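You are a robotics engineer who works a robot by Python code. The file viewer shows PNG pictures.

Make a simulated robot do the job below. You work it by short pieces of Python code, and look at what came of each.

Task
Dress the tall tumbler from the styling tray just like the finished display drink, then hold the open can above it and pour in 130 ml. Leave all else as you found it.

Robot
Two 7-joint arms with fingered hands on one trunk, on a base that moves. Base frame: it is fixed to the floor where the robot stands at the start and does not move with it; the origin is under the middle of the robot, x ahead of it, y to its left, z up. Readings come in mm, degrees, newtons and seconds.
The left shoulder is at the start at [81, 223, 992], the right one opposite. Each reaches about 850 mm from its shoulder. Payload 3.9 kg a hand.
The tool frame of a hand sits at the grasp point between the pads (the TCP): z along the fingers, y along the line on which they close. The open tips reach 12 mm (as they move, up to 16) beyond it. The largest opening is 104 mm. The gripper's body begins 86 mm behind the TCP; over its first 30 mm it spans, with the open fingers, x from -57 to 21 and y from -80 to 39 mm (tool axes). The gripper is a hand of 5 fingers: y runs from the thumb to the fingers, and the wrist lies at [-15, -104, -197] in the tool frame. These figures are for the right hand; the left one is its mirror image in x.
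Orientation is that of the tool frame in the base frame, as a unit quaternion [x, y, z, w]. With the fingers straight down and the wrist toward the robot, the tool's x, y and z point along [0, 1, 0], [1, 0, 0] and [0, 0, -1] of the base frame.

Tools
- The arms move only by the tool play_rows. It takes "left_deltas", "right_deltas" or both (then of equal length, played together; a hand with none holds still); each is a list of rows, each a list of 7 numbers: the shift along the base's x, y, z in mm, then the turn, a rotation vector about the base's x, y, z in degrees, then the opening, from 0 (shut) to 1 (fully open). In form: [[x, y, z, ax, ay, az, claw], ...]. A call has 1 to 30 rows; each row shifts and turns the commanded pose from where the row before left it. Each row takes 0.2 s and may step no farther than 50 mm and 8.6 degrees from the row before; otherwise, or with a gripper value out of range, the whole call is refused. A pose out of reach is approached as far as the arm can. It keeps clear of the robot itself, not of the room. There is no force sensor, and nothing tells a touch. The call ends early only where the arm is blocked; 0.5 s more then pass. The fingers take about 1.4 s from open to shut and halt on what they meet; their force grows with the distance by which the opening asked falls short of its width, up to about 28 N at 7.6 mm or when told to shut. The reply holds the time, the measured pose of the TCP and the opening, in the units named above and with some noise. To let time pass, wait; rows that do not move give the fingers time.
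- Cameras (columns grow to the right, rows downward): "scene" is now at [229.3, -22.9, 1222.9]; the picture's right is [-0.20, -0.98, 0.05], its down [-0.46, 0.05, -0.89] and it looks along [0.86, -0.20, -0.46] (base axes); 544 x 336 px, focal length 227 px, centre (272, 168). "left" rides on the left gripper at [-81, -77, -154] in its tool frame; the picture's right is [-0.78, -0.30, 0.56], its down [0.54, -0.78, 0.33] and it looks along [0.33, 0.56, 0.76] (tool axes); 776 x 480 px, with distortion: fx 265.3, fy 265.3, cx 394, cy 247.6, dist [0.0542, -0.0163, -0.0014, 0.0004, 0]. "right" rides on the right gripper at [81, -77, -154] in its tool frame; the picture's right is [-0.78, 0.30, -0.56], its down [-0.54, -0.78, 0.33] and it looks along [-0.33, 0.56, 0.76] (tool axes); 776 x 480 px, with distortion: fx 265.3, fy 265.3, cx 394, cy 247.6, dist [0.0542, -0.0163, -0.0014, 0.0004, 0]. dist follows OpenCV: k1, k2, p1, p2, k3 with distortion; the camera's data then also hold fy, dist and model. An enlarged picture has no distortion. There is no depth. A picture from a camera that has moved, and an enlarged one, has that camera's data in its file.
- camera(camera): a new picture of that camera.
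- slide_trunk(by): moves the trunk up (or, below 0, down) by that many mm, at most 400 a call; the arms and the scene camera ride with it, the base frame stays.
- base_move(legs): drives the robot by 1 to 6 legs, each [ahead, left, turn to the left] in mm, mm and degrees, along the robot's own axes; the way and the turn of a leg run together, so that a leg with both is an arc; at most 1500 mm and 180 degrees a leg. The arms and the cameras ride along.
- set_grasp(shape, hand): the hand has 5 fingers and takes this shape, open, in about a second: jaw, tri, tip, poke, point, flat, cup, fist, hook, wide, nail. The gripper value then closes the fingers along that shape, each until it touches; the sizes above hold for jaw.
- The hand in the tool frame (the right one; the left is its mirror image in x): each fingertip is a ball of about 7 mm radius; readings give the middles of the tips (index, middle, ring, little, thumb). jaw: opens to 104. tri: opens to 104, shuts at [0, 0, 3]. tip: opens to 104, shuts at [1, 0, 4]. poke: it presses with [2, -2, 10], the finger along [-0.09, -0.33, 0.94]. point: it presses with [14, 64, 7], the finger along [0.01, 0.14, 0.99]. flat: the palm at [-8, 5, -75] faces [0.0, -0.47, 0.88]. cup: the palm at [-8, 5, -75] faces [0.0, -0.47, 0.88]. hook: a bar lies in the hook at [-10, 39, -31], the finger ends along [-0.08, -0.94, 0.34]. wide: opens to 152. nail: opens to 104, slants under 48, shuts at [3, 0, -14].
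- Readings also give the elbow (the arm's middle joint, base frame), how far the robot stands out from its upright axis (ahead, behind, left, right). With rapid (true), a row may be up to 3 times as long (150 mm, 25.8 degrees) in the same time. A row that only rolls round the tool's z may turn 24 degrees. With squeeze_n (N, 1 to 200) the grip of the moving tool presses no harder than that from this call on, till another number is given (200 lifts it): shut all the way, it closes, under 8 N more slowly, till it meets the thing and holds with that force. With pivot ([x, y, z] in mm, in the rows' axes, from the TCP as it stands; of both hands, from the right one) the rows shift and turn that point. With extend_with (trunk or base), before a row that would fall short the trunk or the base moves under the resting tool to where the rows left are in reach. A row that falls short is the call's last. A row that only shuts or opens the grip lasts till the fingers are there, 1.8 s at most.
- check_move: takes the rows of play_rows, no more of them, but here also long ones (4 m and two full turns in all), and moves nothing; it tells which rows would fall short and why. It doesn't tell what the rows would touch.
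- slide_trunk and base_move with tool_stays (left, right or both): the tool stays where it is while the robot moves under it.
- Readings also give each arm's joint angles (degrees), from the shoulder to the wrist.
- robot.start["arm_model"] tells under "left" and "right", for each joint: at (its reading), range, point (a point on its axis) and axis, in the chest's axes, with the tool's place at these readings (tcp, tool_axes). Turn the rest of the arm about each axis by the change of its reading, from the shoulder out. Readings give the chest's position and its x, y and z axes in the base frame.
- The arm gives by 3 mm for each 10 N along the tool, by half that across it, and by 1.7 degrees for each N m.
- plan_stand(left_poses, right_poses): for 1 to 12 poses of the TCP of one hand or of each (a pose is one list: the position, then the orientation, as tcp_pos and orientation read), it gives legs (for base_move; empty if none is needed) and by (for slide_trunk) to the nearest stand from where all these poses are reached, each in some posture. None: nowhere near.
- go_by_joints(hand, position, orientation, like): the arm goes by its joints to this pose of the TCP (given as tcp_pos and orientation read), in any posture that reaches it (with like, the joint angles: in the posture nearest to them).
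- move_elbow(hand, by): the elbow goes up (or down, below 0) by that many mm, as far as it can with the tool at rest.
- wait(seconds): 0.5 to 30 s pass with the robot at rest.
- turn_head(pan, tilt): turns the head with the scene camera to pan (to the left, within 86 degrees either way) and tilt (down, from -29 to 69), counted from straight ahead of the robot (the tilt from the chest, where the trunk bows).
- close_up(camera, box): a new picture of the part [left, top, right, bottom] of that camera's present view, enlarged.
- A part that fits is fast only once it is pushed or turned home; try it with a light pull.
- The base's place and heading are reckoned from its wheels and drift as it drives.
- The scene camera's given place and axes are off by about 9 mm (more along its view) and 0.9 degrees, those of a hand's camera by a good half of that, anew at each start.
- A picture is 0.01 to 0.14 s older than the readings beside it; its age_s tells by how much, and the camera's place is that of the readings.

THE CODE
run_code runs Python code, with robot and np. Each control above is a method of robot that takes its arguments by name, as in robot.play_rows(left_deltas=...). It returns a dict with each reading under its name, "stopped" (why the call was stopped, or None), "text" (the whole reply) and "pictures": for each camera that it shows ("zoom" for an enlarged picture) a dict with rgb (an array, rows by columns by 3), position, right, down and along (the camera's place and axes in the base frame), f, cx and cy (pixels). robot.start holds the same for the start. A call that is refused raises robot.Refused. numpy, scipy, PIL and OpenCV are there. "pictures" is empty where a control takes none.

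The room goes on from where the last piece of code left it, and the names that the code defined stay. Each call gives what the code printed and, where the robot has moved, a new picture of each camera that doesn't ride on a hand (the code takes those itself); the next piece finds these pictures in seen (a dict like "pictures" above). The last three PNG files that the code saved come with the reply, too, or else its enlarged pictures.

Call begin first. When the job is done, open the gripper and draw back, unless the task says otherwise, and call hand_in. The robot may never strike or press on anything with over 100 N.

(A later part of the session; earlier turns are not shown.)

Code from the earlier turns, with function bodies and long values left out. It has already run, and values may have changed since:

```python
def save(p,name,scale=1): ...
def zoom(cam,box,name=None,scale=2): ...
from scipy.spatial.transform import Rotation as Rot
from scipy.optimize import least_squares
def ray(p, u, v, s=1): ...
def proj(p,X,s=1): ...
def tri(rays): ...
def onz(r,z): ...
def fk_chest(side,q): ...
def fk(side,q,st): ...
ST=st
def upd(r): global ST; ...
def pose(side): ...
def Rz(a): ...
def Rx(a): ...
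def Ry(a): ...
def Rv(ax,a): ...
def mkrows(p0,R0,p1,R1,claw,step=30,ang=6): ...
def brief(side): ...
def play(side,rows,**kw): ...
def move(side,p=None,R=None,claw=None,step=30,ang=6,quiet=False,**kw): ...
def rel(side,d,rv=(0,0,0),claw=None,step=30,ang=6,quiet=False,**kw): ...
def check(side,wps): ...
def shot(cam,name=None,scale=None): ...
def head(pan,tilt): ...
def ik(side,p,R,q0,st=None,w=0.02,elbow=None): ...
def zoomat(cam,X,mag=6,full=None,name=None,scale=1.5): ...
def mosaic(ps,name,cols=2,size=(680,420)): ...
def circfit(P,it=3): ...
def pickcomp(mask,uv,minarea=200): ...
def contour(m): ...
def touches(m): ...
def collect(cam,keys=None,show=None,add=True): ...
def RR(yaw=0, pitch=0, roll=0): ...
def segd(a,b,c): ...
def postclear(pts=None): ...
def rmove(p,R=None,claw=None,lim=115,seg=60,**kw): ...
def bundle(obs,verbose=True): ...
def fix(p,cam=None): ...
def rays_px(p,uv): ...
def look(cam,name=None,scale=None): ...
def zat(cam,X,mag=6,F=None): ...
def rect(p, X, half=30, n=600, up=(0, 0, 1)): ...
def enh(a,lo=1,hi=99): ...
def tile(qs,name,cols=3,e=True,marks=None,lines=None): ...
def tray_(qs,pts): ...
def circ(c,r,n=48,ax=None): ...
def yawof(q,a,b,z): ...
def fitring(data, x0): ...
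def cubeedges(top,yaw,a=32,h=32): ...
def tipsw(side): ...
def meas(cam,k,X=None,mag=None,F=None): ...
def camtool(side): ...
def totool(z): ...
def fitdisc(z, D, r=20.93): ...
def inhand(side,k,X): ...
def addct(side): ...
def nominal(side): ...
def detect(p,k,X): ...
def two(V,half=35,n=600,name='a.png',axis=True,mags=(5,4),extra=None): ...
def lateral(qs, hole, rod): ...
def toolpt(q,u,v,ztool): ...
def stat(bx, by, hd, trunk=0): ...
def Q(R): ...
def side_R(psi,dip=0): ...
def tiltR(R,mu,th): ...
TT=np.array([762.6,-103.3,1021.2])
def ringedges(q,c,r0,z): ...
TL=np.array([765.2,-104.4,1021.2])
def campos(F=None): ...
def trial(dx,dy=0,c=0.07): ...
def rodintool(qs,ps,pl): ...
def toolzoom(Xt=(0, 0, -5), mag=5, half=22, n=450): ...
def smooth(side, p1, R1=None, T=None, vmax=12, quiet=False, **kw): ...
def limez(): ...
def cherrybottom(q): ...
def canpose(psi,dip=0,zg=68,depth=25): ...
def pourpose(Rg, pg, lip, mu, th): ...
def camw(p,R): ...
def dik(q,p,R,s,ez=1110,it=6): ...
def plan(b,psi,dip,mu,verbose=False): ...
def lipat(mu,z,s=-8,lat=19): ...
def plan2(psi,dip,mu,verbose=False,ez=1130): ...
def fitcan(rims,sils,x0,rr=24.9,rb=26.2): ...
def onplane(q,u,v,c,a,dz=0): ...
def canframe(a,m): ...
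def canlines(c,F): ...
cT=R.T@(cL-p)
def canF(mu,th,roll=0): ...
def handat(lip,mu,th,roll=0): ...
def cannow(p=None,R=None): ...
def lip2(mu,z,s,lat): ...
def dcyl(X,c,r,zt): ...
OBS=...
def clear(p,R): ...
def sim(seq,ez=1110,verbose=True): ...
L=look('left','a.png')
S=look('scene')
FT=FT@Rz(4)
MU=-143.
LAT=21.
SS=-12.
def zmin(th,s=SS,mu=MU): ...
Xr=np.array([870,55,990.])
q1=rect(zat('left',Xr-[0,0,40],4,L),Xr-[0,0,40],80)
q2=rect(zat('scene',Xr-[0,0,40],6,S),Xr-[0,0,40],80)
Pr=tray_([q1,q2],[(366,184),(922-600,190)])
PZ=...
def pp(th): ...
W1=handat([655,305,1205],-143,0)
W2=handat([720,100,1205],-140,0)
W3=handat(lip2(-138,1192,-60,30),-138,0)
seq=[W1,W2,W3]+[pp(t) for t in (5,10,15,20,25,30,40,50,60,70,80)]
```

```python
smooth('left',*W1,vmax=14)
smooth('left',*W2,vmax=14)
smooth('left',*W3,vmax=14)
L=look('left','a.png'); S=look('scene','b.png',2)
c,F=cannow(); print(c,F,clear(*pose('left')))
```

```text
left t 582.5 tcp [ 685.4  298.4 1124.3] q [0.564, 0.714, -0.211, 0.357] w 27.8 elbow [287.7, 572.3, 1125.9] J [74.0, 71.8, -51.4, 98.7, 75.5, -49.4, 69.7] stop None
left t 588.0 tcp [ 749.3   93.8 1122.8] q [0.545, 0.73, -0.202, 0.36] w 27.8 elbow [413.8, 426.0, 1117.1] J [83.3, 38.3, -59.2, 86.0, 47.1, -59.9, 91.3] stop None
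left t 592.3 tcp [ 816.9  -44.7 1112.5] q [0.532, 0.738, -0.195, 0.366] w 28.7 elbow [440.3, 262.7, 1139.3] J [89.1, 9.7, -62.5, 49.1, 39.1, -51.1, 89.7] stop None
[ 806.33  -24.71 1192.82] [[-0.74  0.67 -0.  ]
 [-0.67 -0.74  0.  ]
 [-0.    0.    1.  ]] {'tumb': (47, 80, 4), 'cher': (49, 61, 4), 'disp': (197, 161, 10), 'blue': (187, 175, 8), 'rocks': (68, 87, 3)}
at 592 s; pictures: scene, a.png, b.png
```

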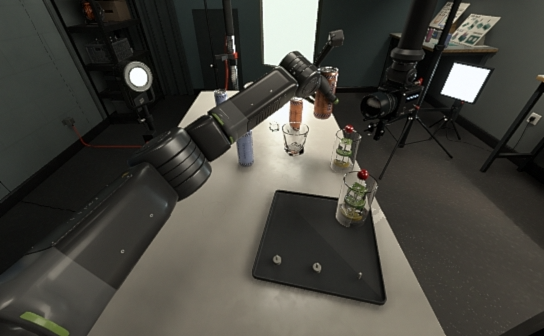

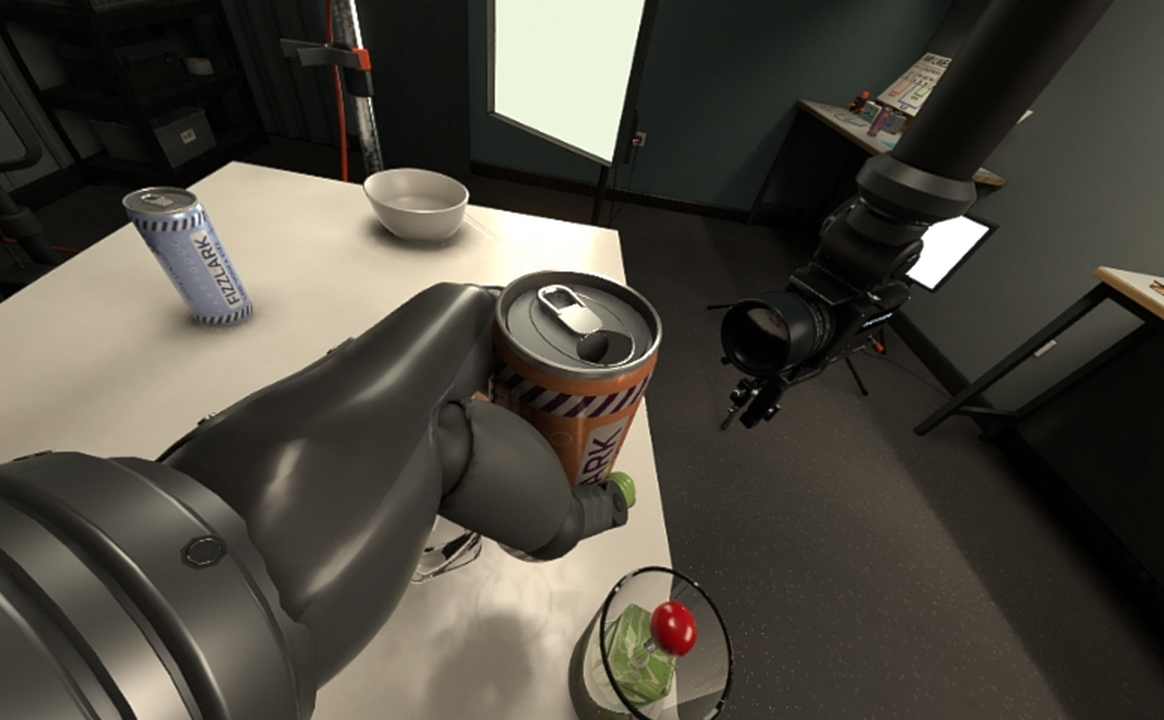

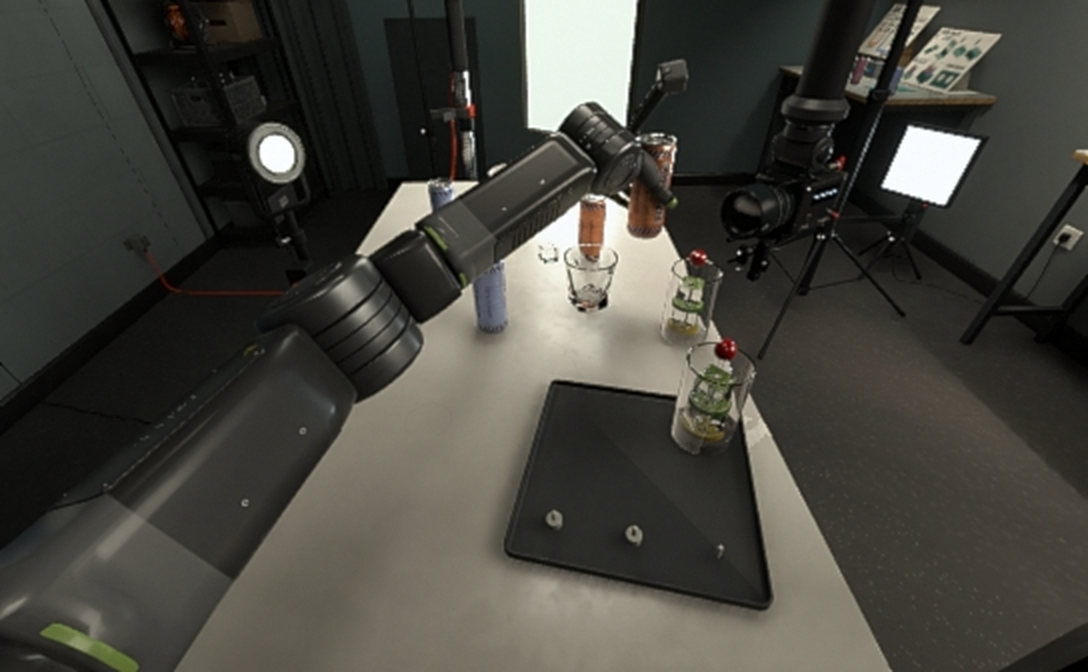

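```python
c,F=cannow()
CH=np.array([764.7,-101.2,1040.3])
q1=rect(zat('left',c,4,L),c,40); q2=rect(zat('scene',c-60*F[:,2],4,S),c-60*F[:,2],90)
q3=rect(zat('left',TL,3,L),TL,60); 
XG=np.r_[TT[:2],975]
REF=zat('scene',XG,6,S); q4=rect(REF,XG,80)
tile([q1,q2,q3,q4],'b.png',cols=2,lines=canlines(c,F)+[circ(TL,35.3)])
save(REF,'c.png',2)
```

```text
at 592 s; pictures: b.png, c.png
```

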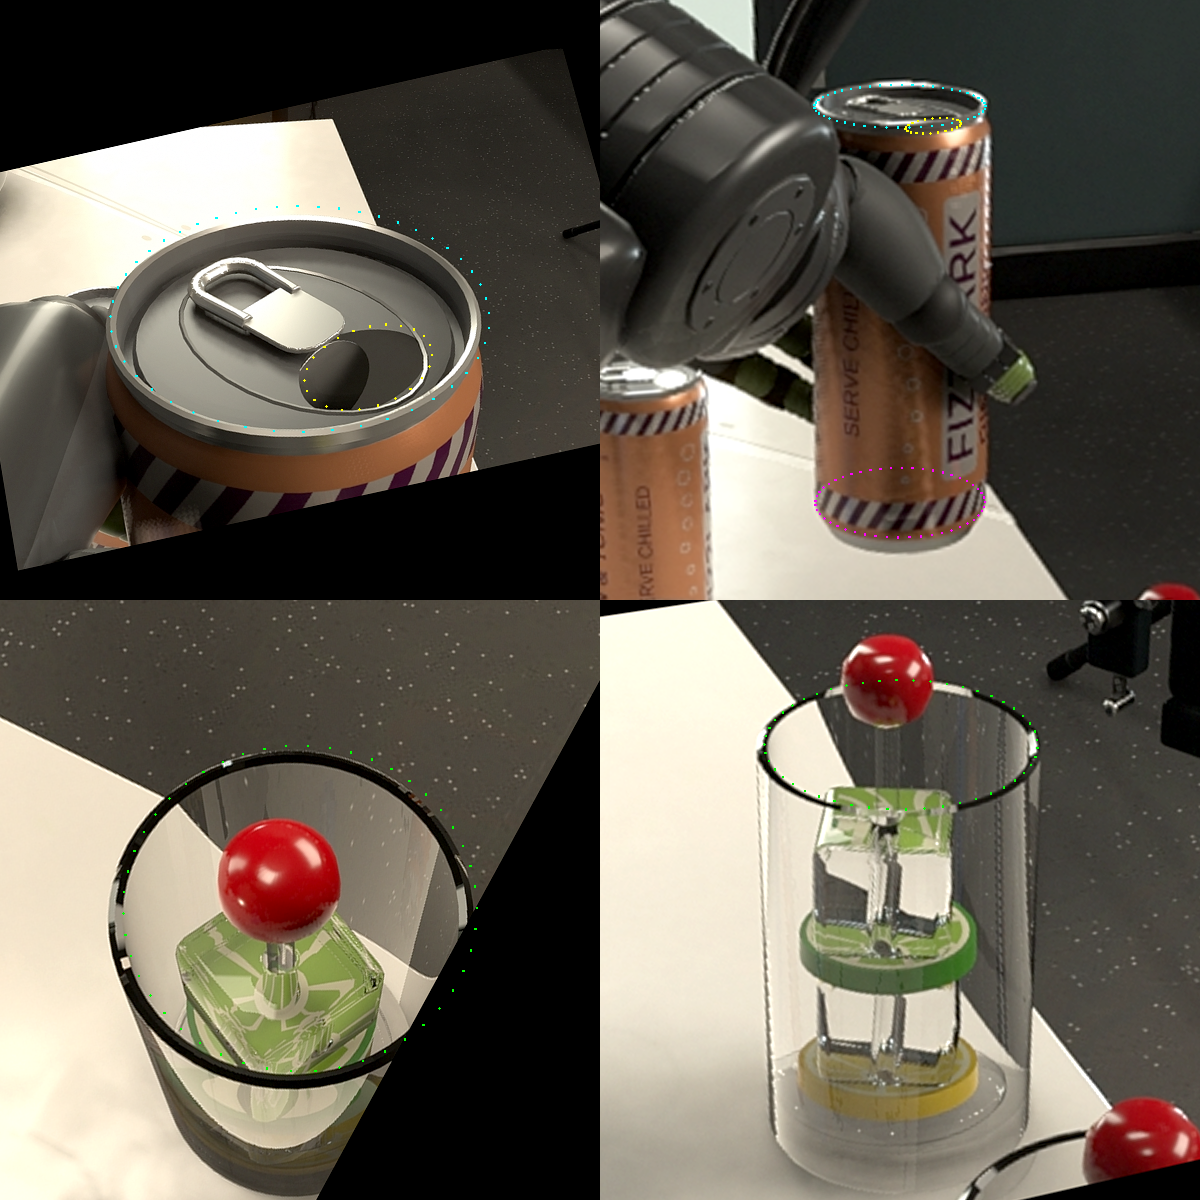

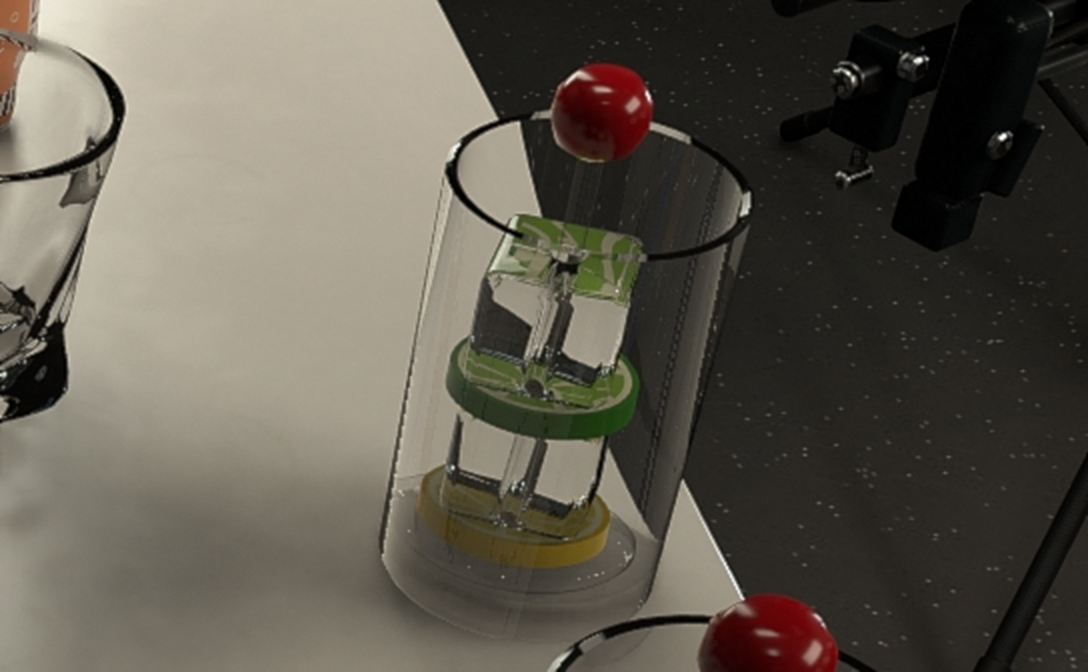

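```python
def rimfit(q,pts,z=1020.3):
    n=q['rgb'].shape[0]; P=[]
    for u,v in pts:
        o,d=ray(q,u%n,v%n); P.append((o+d*(z-o[2])/d[2])[:2])
    P=np.array(P); s=least_squares(lambda x:np.linalg.norm(P-x[:2],axis=1)-x[2],[*P.mean(0),35]); return s.x,s.fun
print(rimfit(q3,[(115,935),(140,833),(200,777),(292,756),(390,785),(445,838),(467,915),(290,1080),(200,1057),(140,1005),(370,1063)]))
o,d=ray(q3,280,881-600); print(o+d*(1040.3-o[2])/d[2])
p,R=pose('left'); cT=cT+R.T@(-1.4*q1['right']+1.1*q1['down'])
c,F=cannow(); tile([q1],'a.png',lines=canlines(c,F))
```

```text
(array([ 765.97, -101.94,   35.2 ]), array([-0.01,  0.02,  0.25, -0.23, -0.29,  0.21,  0.16, -0.14, -0.17,  0.17,  0.04]))
[ 766.01  -98.8  1040.3 ]
at 592 s; pictures: a.png
```

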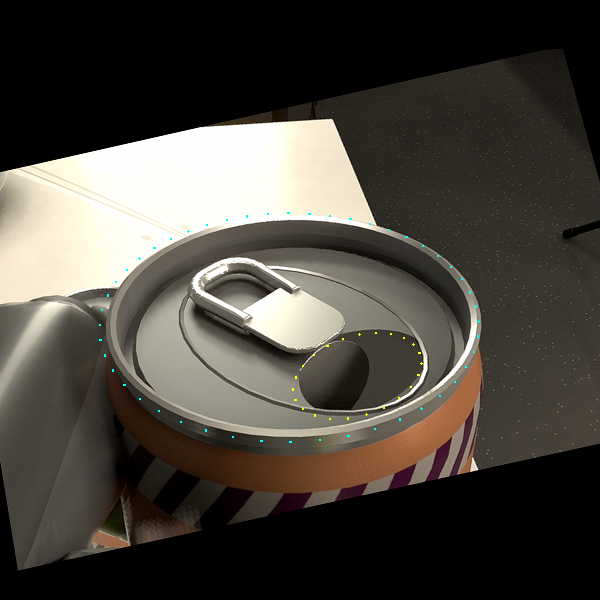

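```python
TL=np.array([765.7,-102.6,1021.2]); LAT=22.
OBS['tumb']=(TL,36.5,1021.5); OBS['cher']=(np.array([766,-99.3,0]),12,1052.5)
def state():
    c,F=cannow(); lip=c+24.9*F[:,0]; m=np.array([np.cos(np.radians(MU)),np.sin(np.radians(MU)),0]); n=np.array([m[1],-m[0],0])
    th=np.degrees(np.arccos(F[2,2])); az=np.degrees(np.arctan2(F[1,2],F[0,2]))
    print('t',ST['t'],'tilt %.1f az %.0f'%(th,az),'s %.1f lat %.1f z %.1f'%((lip-TL)@m,(lip-TL)@n,lip[2]),'w',ST['left_grip_width'],'J',np.round(ST['left_joint angles']),'el',np.round(ST['left_elbow']),clear(*pose('left')))
    return th
TH=[0.]
def tilt(th1,rate=1.0,corr=True):
    th0=TH[0]; n=max(1,int(np.ceil(abs(th1-th0)/rate))); ths=np.linspace(th0,th1,n+1); rows=[]
    e=pp(th0)[0]-pose('left')[0]; e=e*0.6 if (corr and np.linalg.norm(e)>1.8) else 0*e
    for a,b in zip(ths[:-1],ths[1:]):
        (p0,R0),(p1,R1)=pp(a),pp(b)
        rows.append([*map(float,p1-p0+e/n),*map(float,np.degrees(Rot.from_matrix(R1@R0.T).as_rotvec())),0.0])
    ok=play('left',rows); TH[0]=th1; return ok
LOG=[]
def view(name='a.png',ov=False):
    L=look('left'); S=look('scene'); c,F=cannow(); lip=c+24.9*F[:,0]
    Z=zat('scene',XG,6,S); Xm=np.r_[TL[:2],(lip[2]+930)/2]
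    Zl=zat('left',np.r_[TL[:2],965],2.2,L)
    Z2=zat('scene',Xm,3,S)
    qs=[rect(Z,XG,80),rect(Zl or L,np.r_[TL[:2],965],80),rect(Z2,Xm+[0,20,20],140),rect(L,lip-[0,0,25],75)]
    tile(qs,name,cols=2,lines=(canlines(c,F)+[circ(TL,35.3)]) if ov else None)
    LOG.append(dict(th=TH[0],t=ST['t'],F=F,Z=Z,Zl=Zl,L=L,qs=qs)); return qs
smooth('left',*pp(5),vmax=6); TH[0]=5.
tilt(15); state(); qs=view(ov=True)
```

```text
left t 594.3 tcp [ 814.1  -65.9 1099.8] q [0.578, 0.708, -0.173, 0.368] w 28.7 elbow [437.8, 253.0, 1130.9] J [88.2, 7.8, -63.5, 47.4, 38.6, -46.2, 84.8] stop None
t 596.7 tilt 15.1 az -144 s -13.3 lat 21.7 z 1160.8 w 28.9 J [ 87.   9. -69.  53.  28. -45.  91.] el [ 436.  261. 1120.] {'tumb': (17, 48, 4), 'cher': (28, 22, 4), 'disp': (187, 108, 10), 'blue': (204, 182, 9), 'rocks': (58, 80, 3)}
at 597 s; pictures: scene, a.png
```

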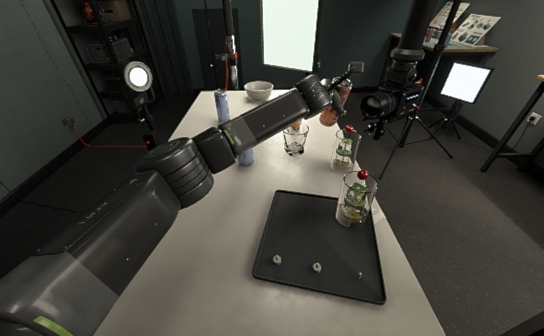

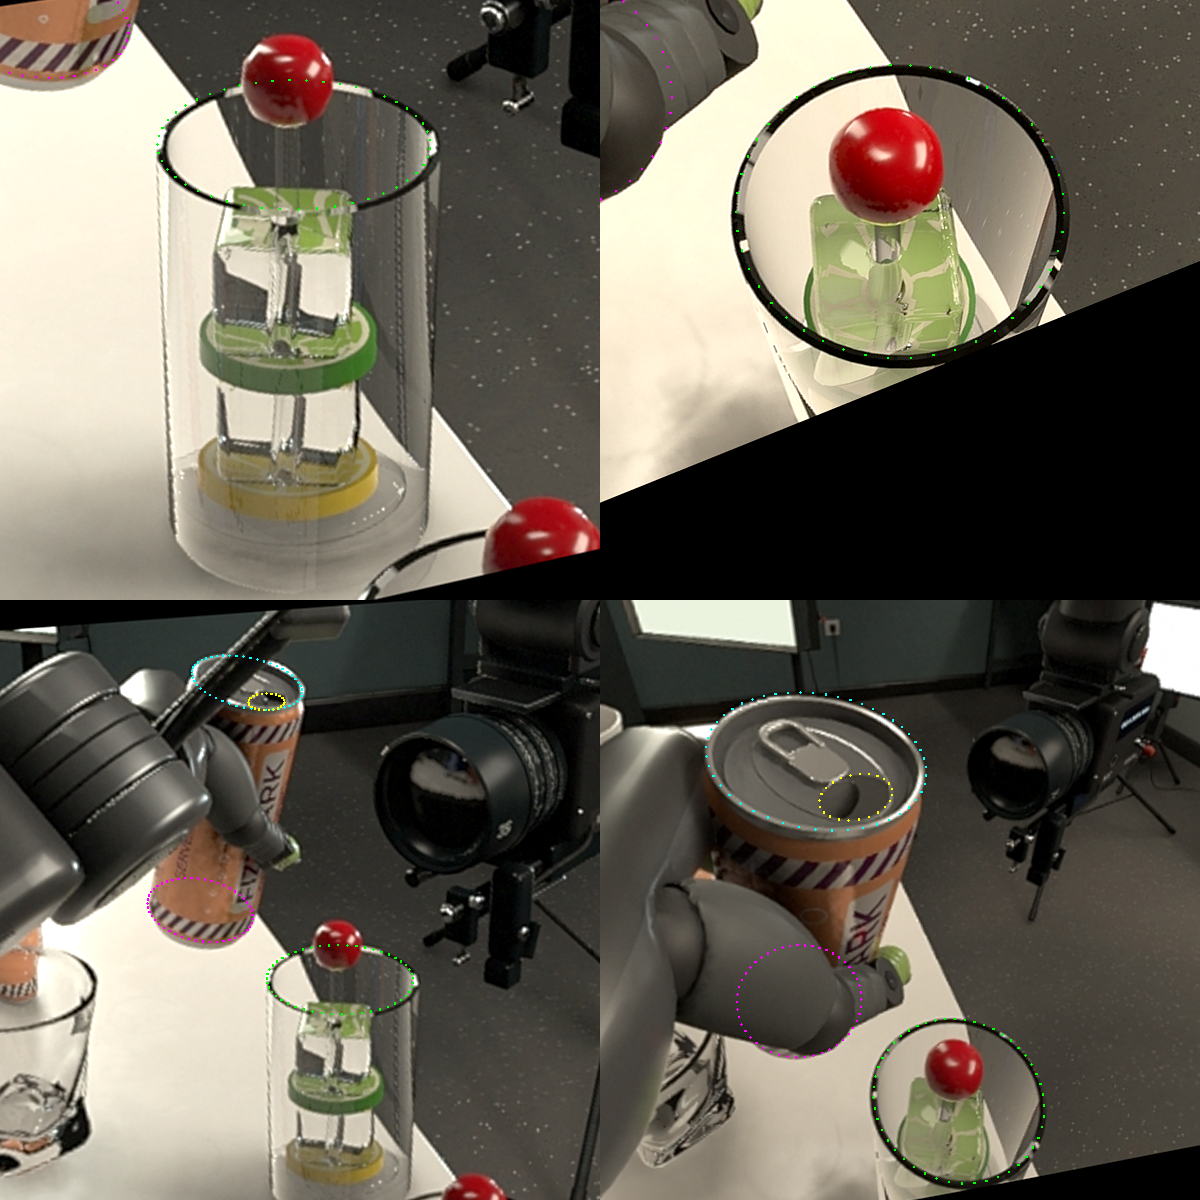

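```python
tilt(22,0.8); state(); qs=view()
```

```text
t 598.8 tilt 22.2 az -143 s -11.8 lat 21.0 z 1129.9 w 28.8 J [ 84.  10. -71.  55.  17. -43.  94.] el [ 436.  265. 1106.] {'tumb': (19, 20, 4), 'cher': (28, 11, 5), 'disp': (182, 79, 10), 'blue': (198, 168, 9), 'rocks': (34, 58, 3)}
at 599 s; pictures: scene, a.png
```

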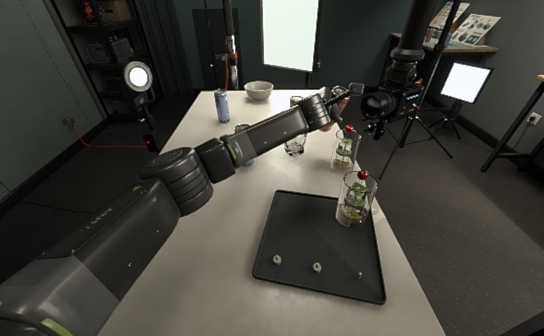

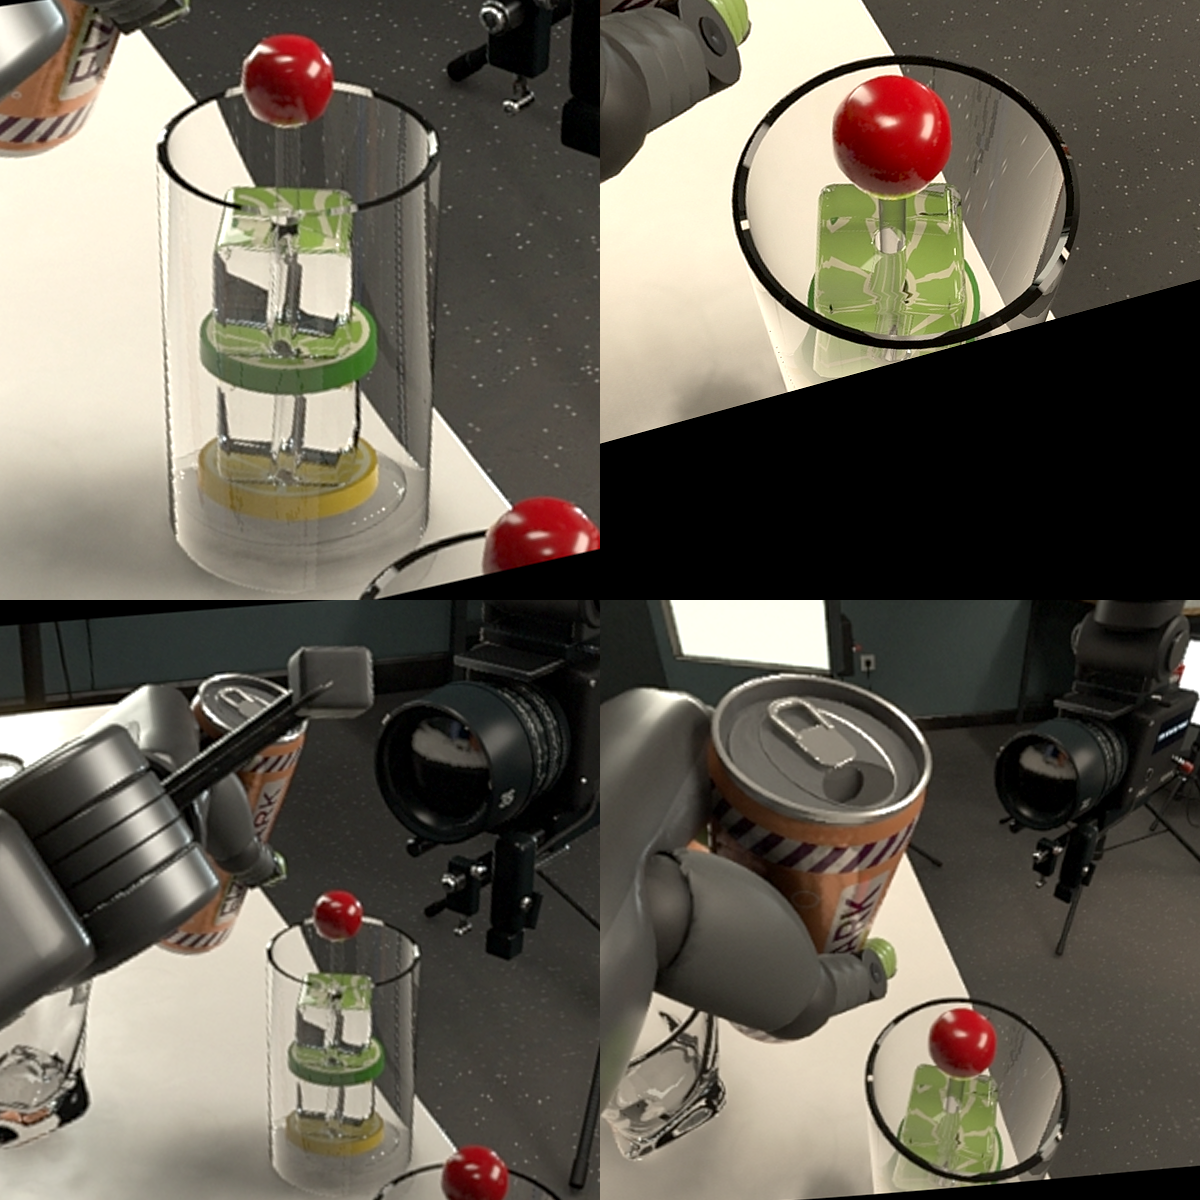

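```python
tilt(28,0.8); state(); qs=view()
```

```text
t 600.9 tilt 28.2 az -143 s -11.2 lat 22.5 z 1118.7 w 28.9 J [ 83.  10. -72.  55.  10. -42.  96.] el [ 437.  265. 1100.] {'tumb': (25, 15, 4), 'cher': (30, 15, 5), 'disp': (177, 68, 10), 'blue': (192, 163, 9), 'rocks': (27, 54, 3)}
at 601 s; pictures: scene, a.png
```

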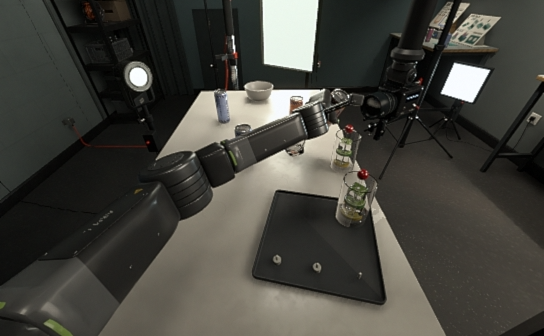

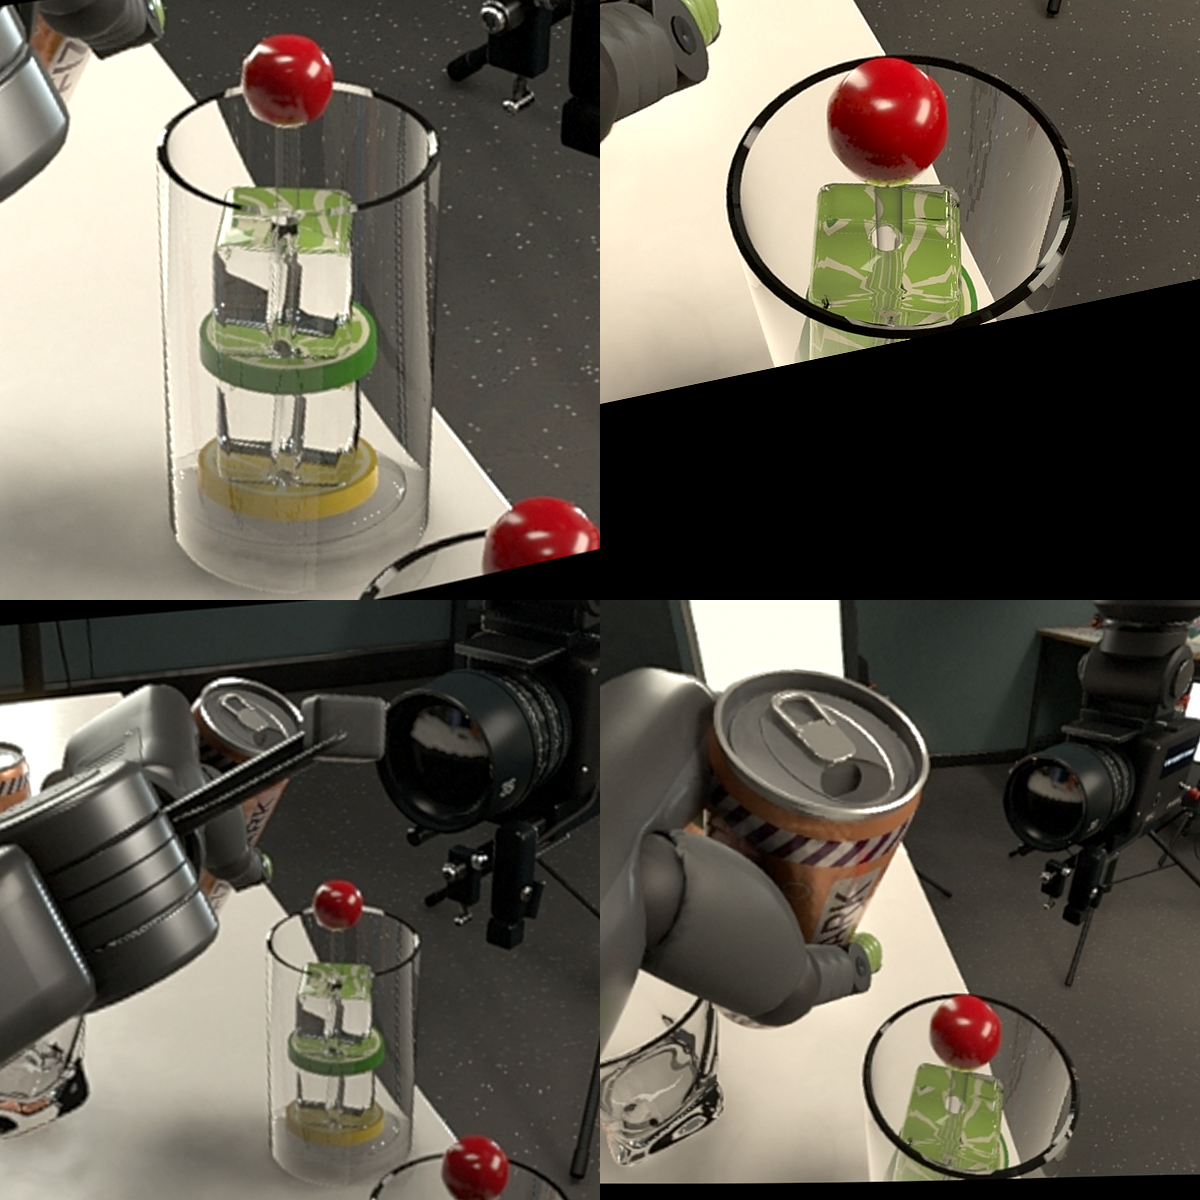

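```python
tilt(34,0.8); state(); qs=view()
```

```text
t 602.9 tilt 34.0 az -143 s -11.7 lat 22.0 z 1111.1 w 28.3 J [ 82.  10. -74.  54.   3. -40.  98.] el [ 436.  266. 1099.] {'tumb': (30, 15, 5), 'cher': (32, 20, 5), 'disp': (176, 62, 10), 'blue': (190, 159, 9), 'rocks': (23, 54, 3)}
at 603 s; pictures: scene, a.png
```

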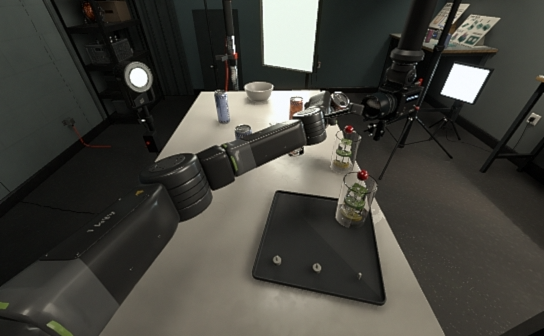

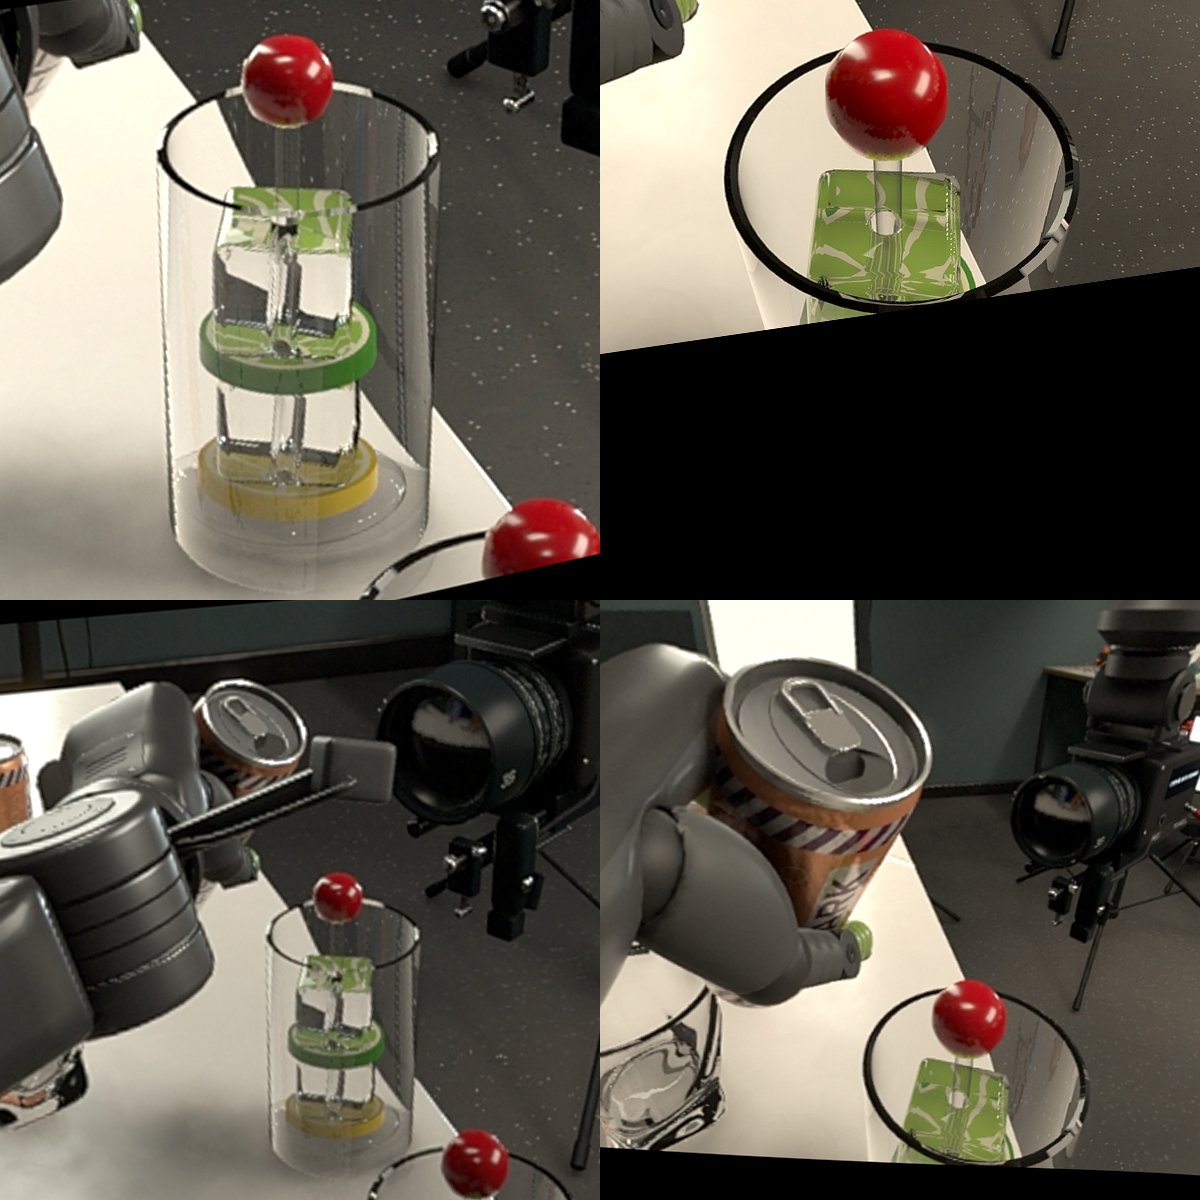

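```python
tilt(39,0.7); state(); qs=view()
```

```text
t 604.6 tilt 38.9 az -143 s -10.1 lat 22.9 z 1104.2 w 28.3 J [ 81.  10. -75.  54.  -3. -39. 100.] el [ 434.  265. 1091.] {'tumb': (32, 13, 5), 'cher': (30, 24, 5), 'disp': (173, 56, 10), 'blue': (187, 157, 9), 'rocks': (20, 56, 3)}
at 605 s; pictures: scene, a.png
```

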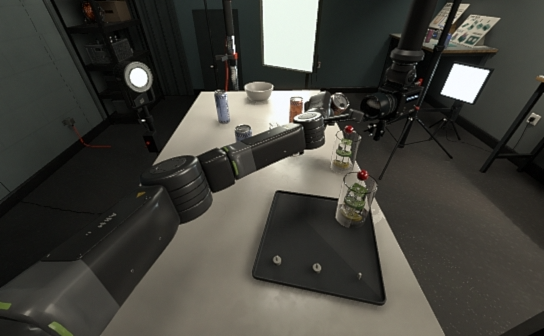

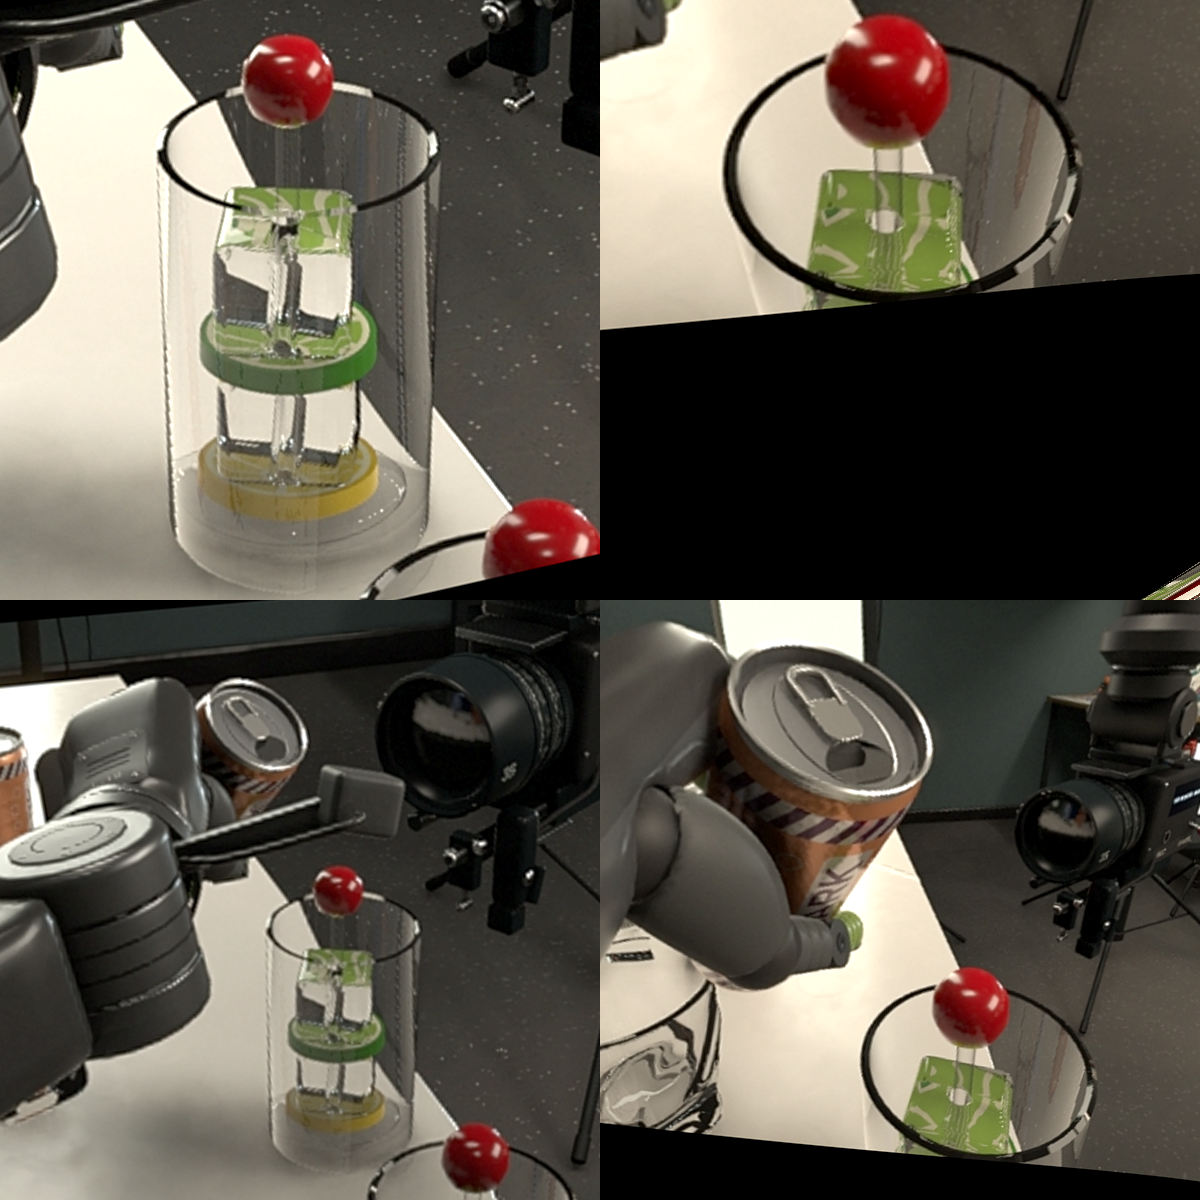

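```python
def mouth():
    L=look('left'); c,F=cannow(); X=c+15*F[:,0]; return rect(zat('left',X,6,L),X,25)
XF=np.r_[TT[:2],930]
tile([mouth(),rect(LOG[-1]['Z'],XF,45),rect(REF,XF,45)],'a.png')
```

```text
at 605 s; pictures: a.png
```

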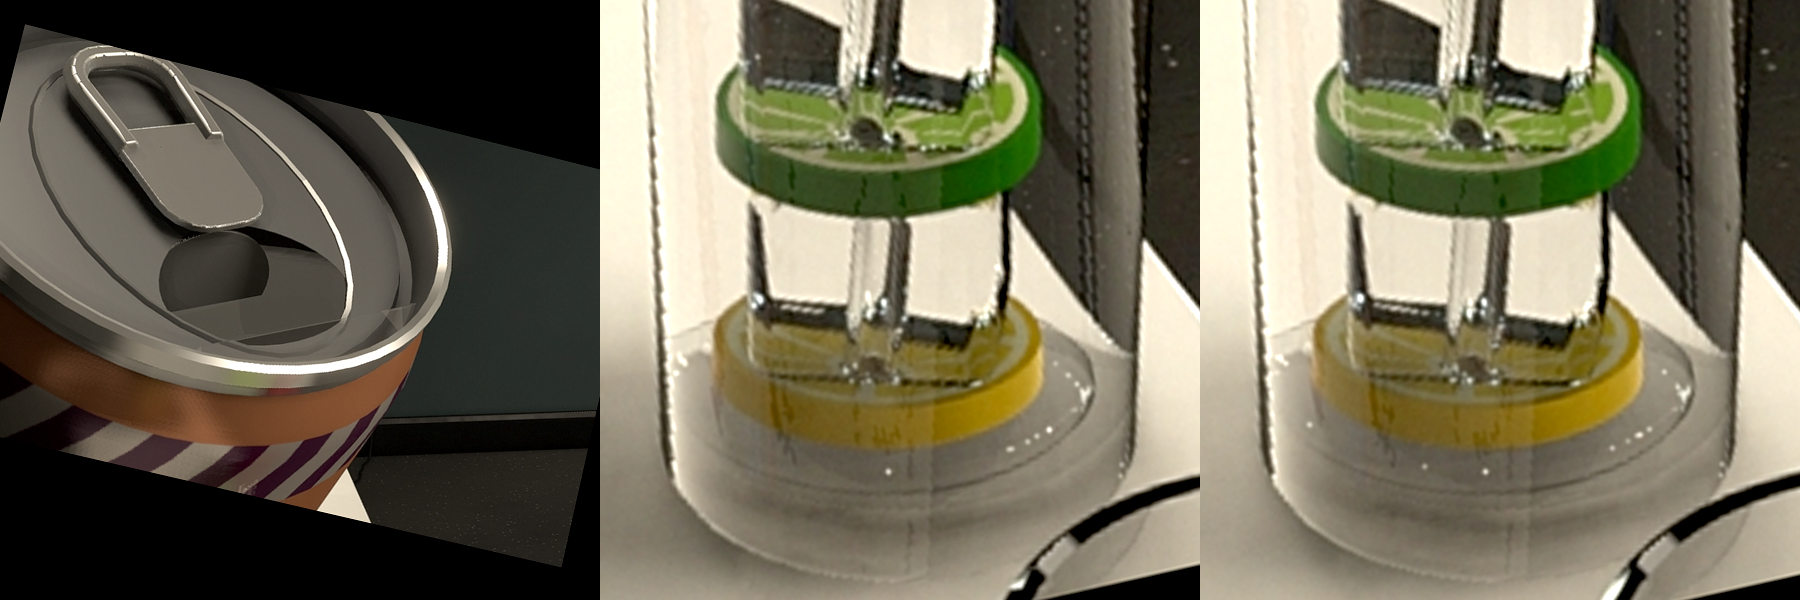

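```python
def view2(name='a.png'):
    L=look('left'); c,F=cannow(); lip=c+24.9*F[:,0]; X=c+15*F[:,0]
    qm=rect(zat('left',X,6,L),X,25)
    S=look('scene'); Z=zat('scene',XG,6,S)
    qs=[rect(L,lip-[0,0,35],60),qm,rect(Z,XG,80),rect(Z,XF+[0,0,8],45)]
    tile(qs,name,cols=2); LOG.append(dict(th=TH[0],t=ST['t'],F=F,Z=Z,L=L,qs=qs)); return qs
tilt(41,0.5); state(); qs=view2()
```

```text
t 605.9 tilt 41.2 az -143 s -11.6 lat 22.1 z 1100.0 w 28.3 J [ 81.  10. -75.  54.  -6. -39. 100.] el [ 436.  265. 1090.] {'tumb': (33, 13, 5), 'cher': (31, 27, 6), 'disp': (173, 54, 10), 'blue': (186, 155, 9), 'rocks': (17, 55, 3)}
at 606 s; pictures: scene, a.png
```

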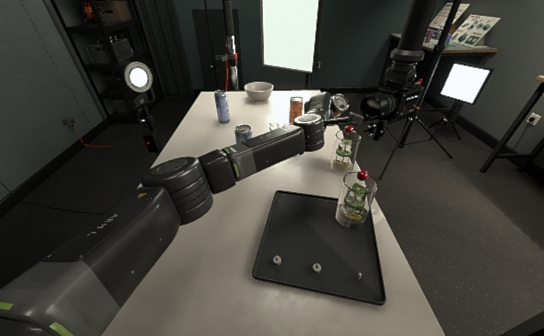

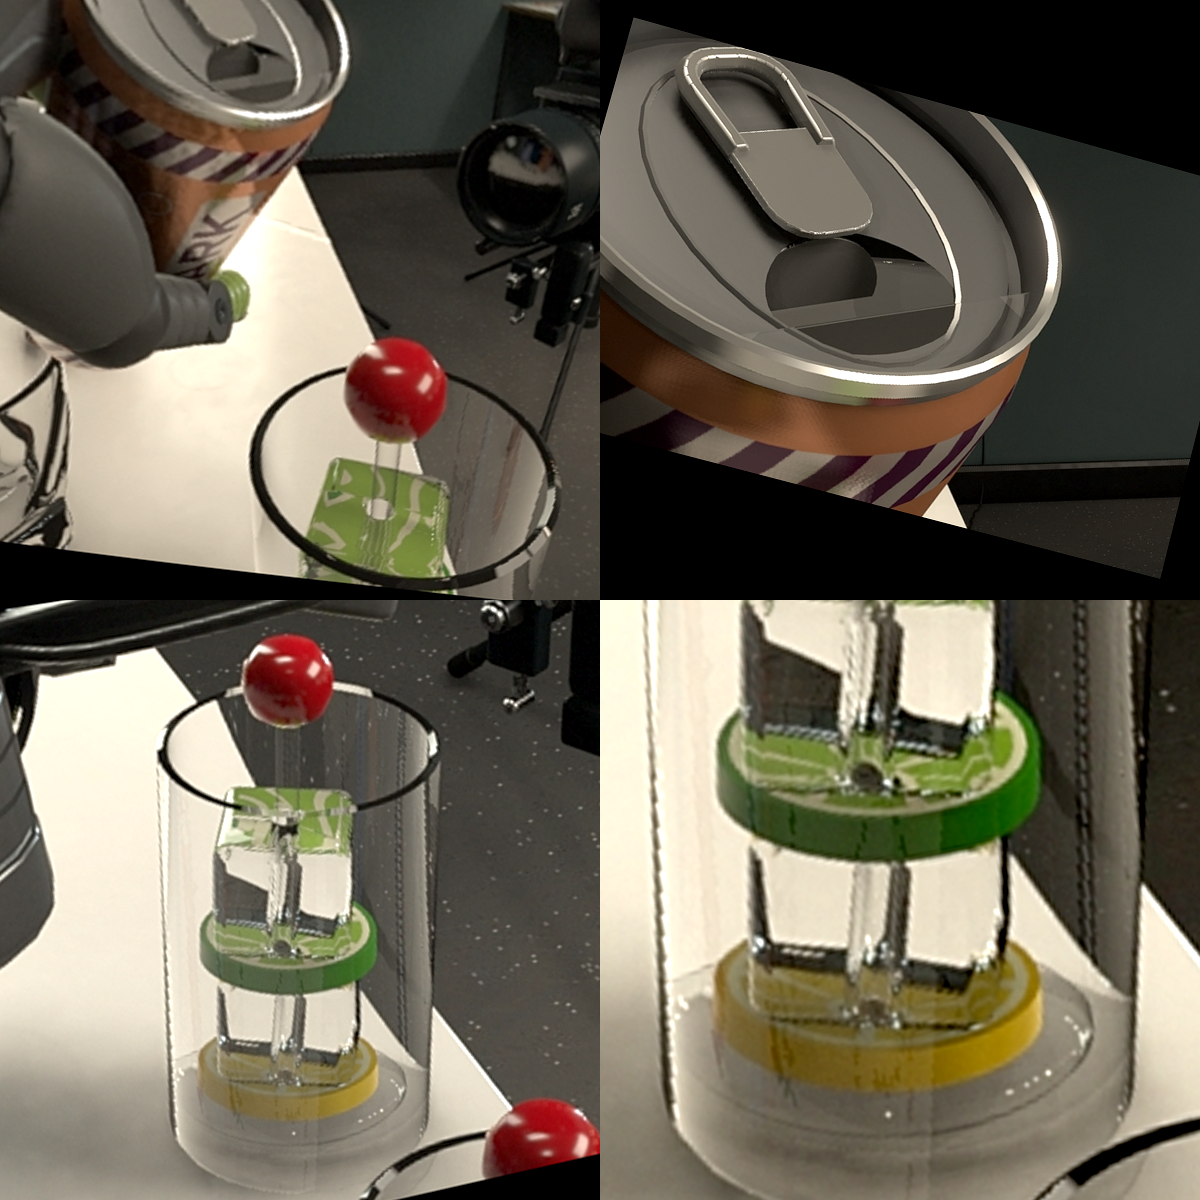

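```python
def incan(q,pts,z=-3.5,cF=None):
    c,F=cF or cannow(); n=q['rgb'].shape[0]; out=[]
    for u,v in pts:
        o,d=ray(q,u%n,v%n); o=F.T@(o-c); d=F.T@d; out.append((o+d*(z-o[2])/d[2])[:2])
    return np.array(out)
qm=qs[1]
for z in (-2,-3,-4): print(z,incan(qm,[(745,335),(782,327),(955,299),(1025,293)],z).tolist())
c,F=cannow(); L=look('left'); X=c+5*F[:,0]; qq=rect(zat('left',X,4,L),X,32,n=900)
tile([qq],'a.png',lines=canlines(c,F))
```

```text
-2 [[14.766623339092718, -14.271443249483227], [14.531003238068443, -10.695653735421047], [14.290957927362179, 7.676623133914248], [14.772547429888633, 15.842335390002987]]
-3 [[14.058084725127593, -13.527404112282156], [13.81928442129174, -9.903351585782666], [13.57599917999935, 8.716898891495603], [14.064088774340135, 16.992825093518604]]
-4 [[13.349546111162468, -12.7833649750811], [13.107565604515038, -9.111049436144285], [12.861040432636528, 9.757174649076944], [13.355630118791638, 18.143314797034222]]
at 606 s; pictures: a.png
```

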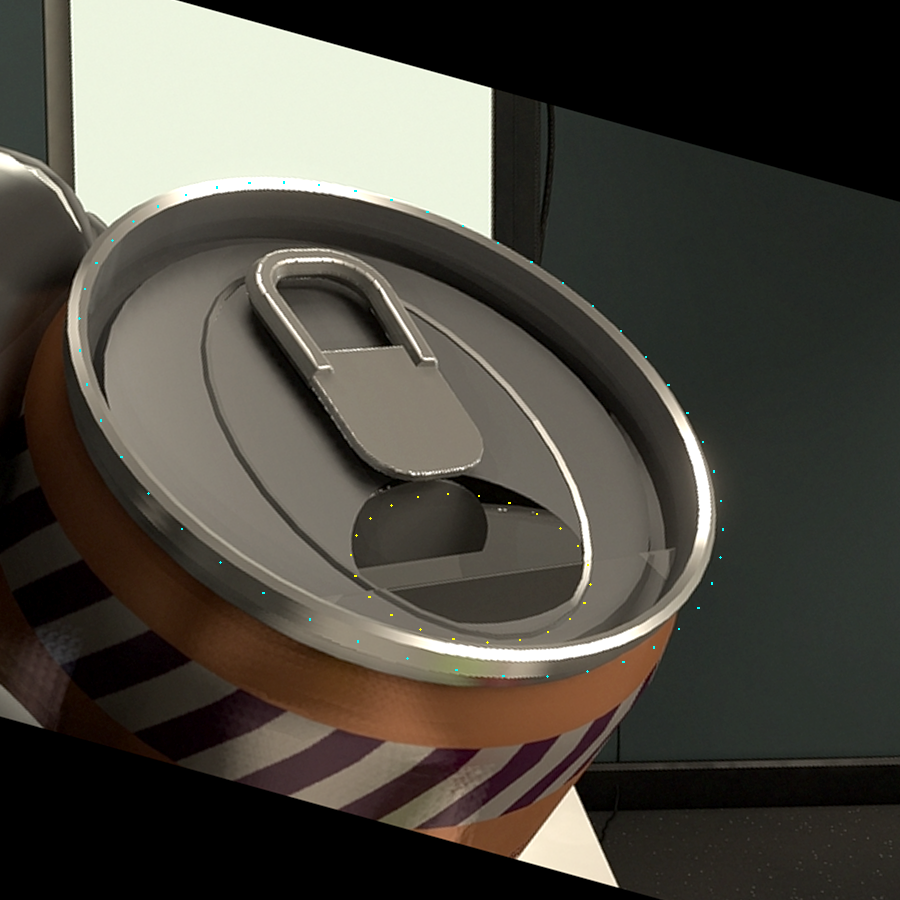

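```python
tilt(43.5,0.5); state(); qs=view2()
```

```text
t 607.1 tilt 43.7 az -144 s -12.2 lat 22.9 z 1096.0 w 28.0 J [ 81.  10. -75.  54.  -9. -38. 101.] el [ 435.  263. 1088.] {'tumb': (35, 14, 5), 'cher': (30, 29, 6), 'disp': (172, 53, 10), 'blue': (184, 153, 9), 'rocks': (15, 55, 3)}
at 607 s; pictures: scene, a.png
```

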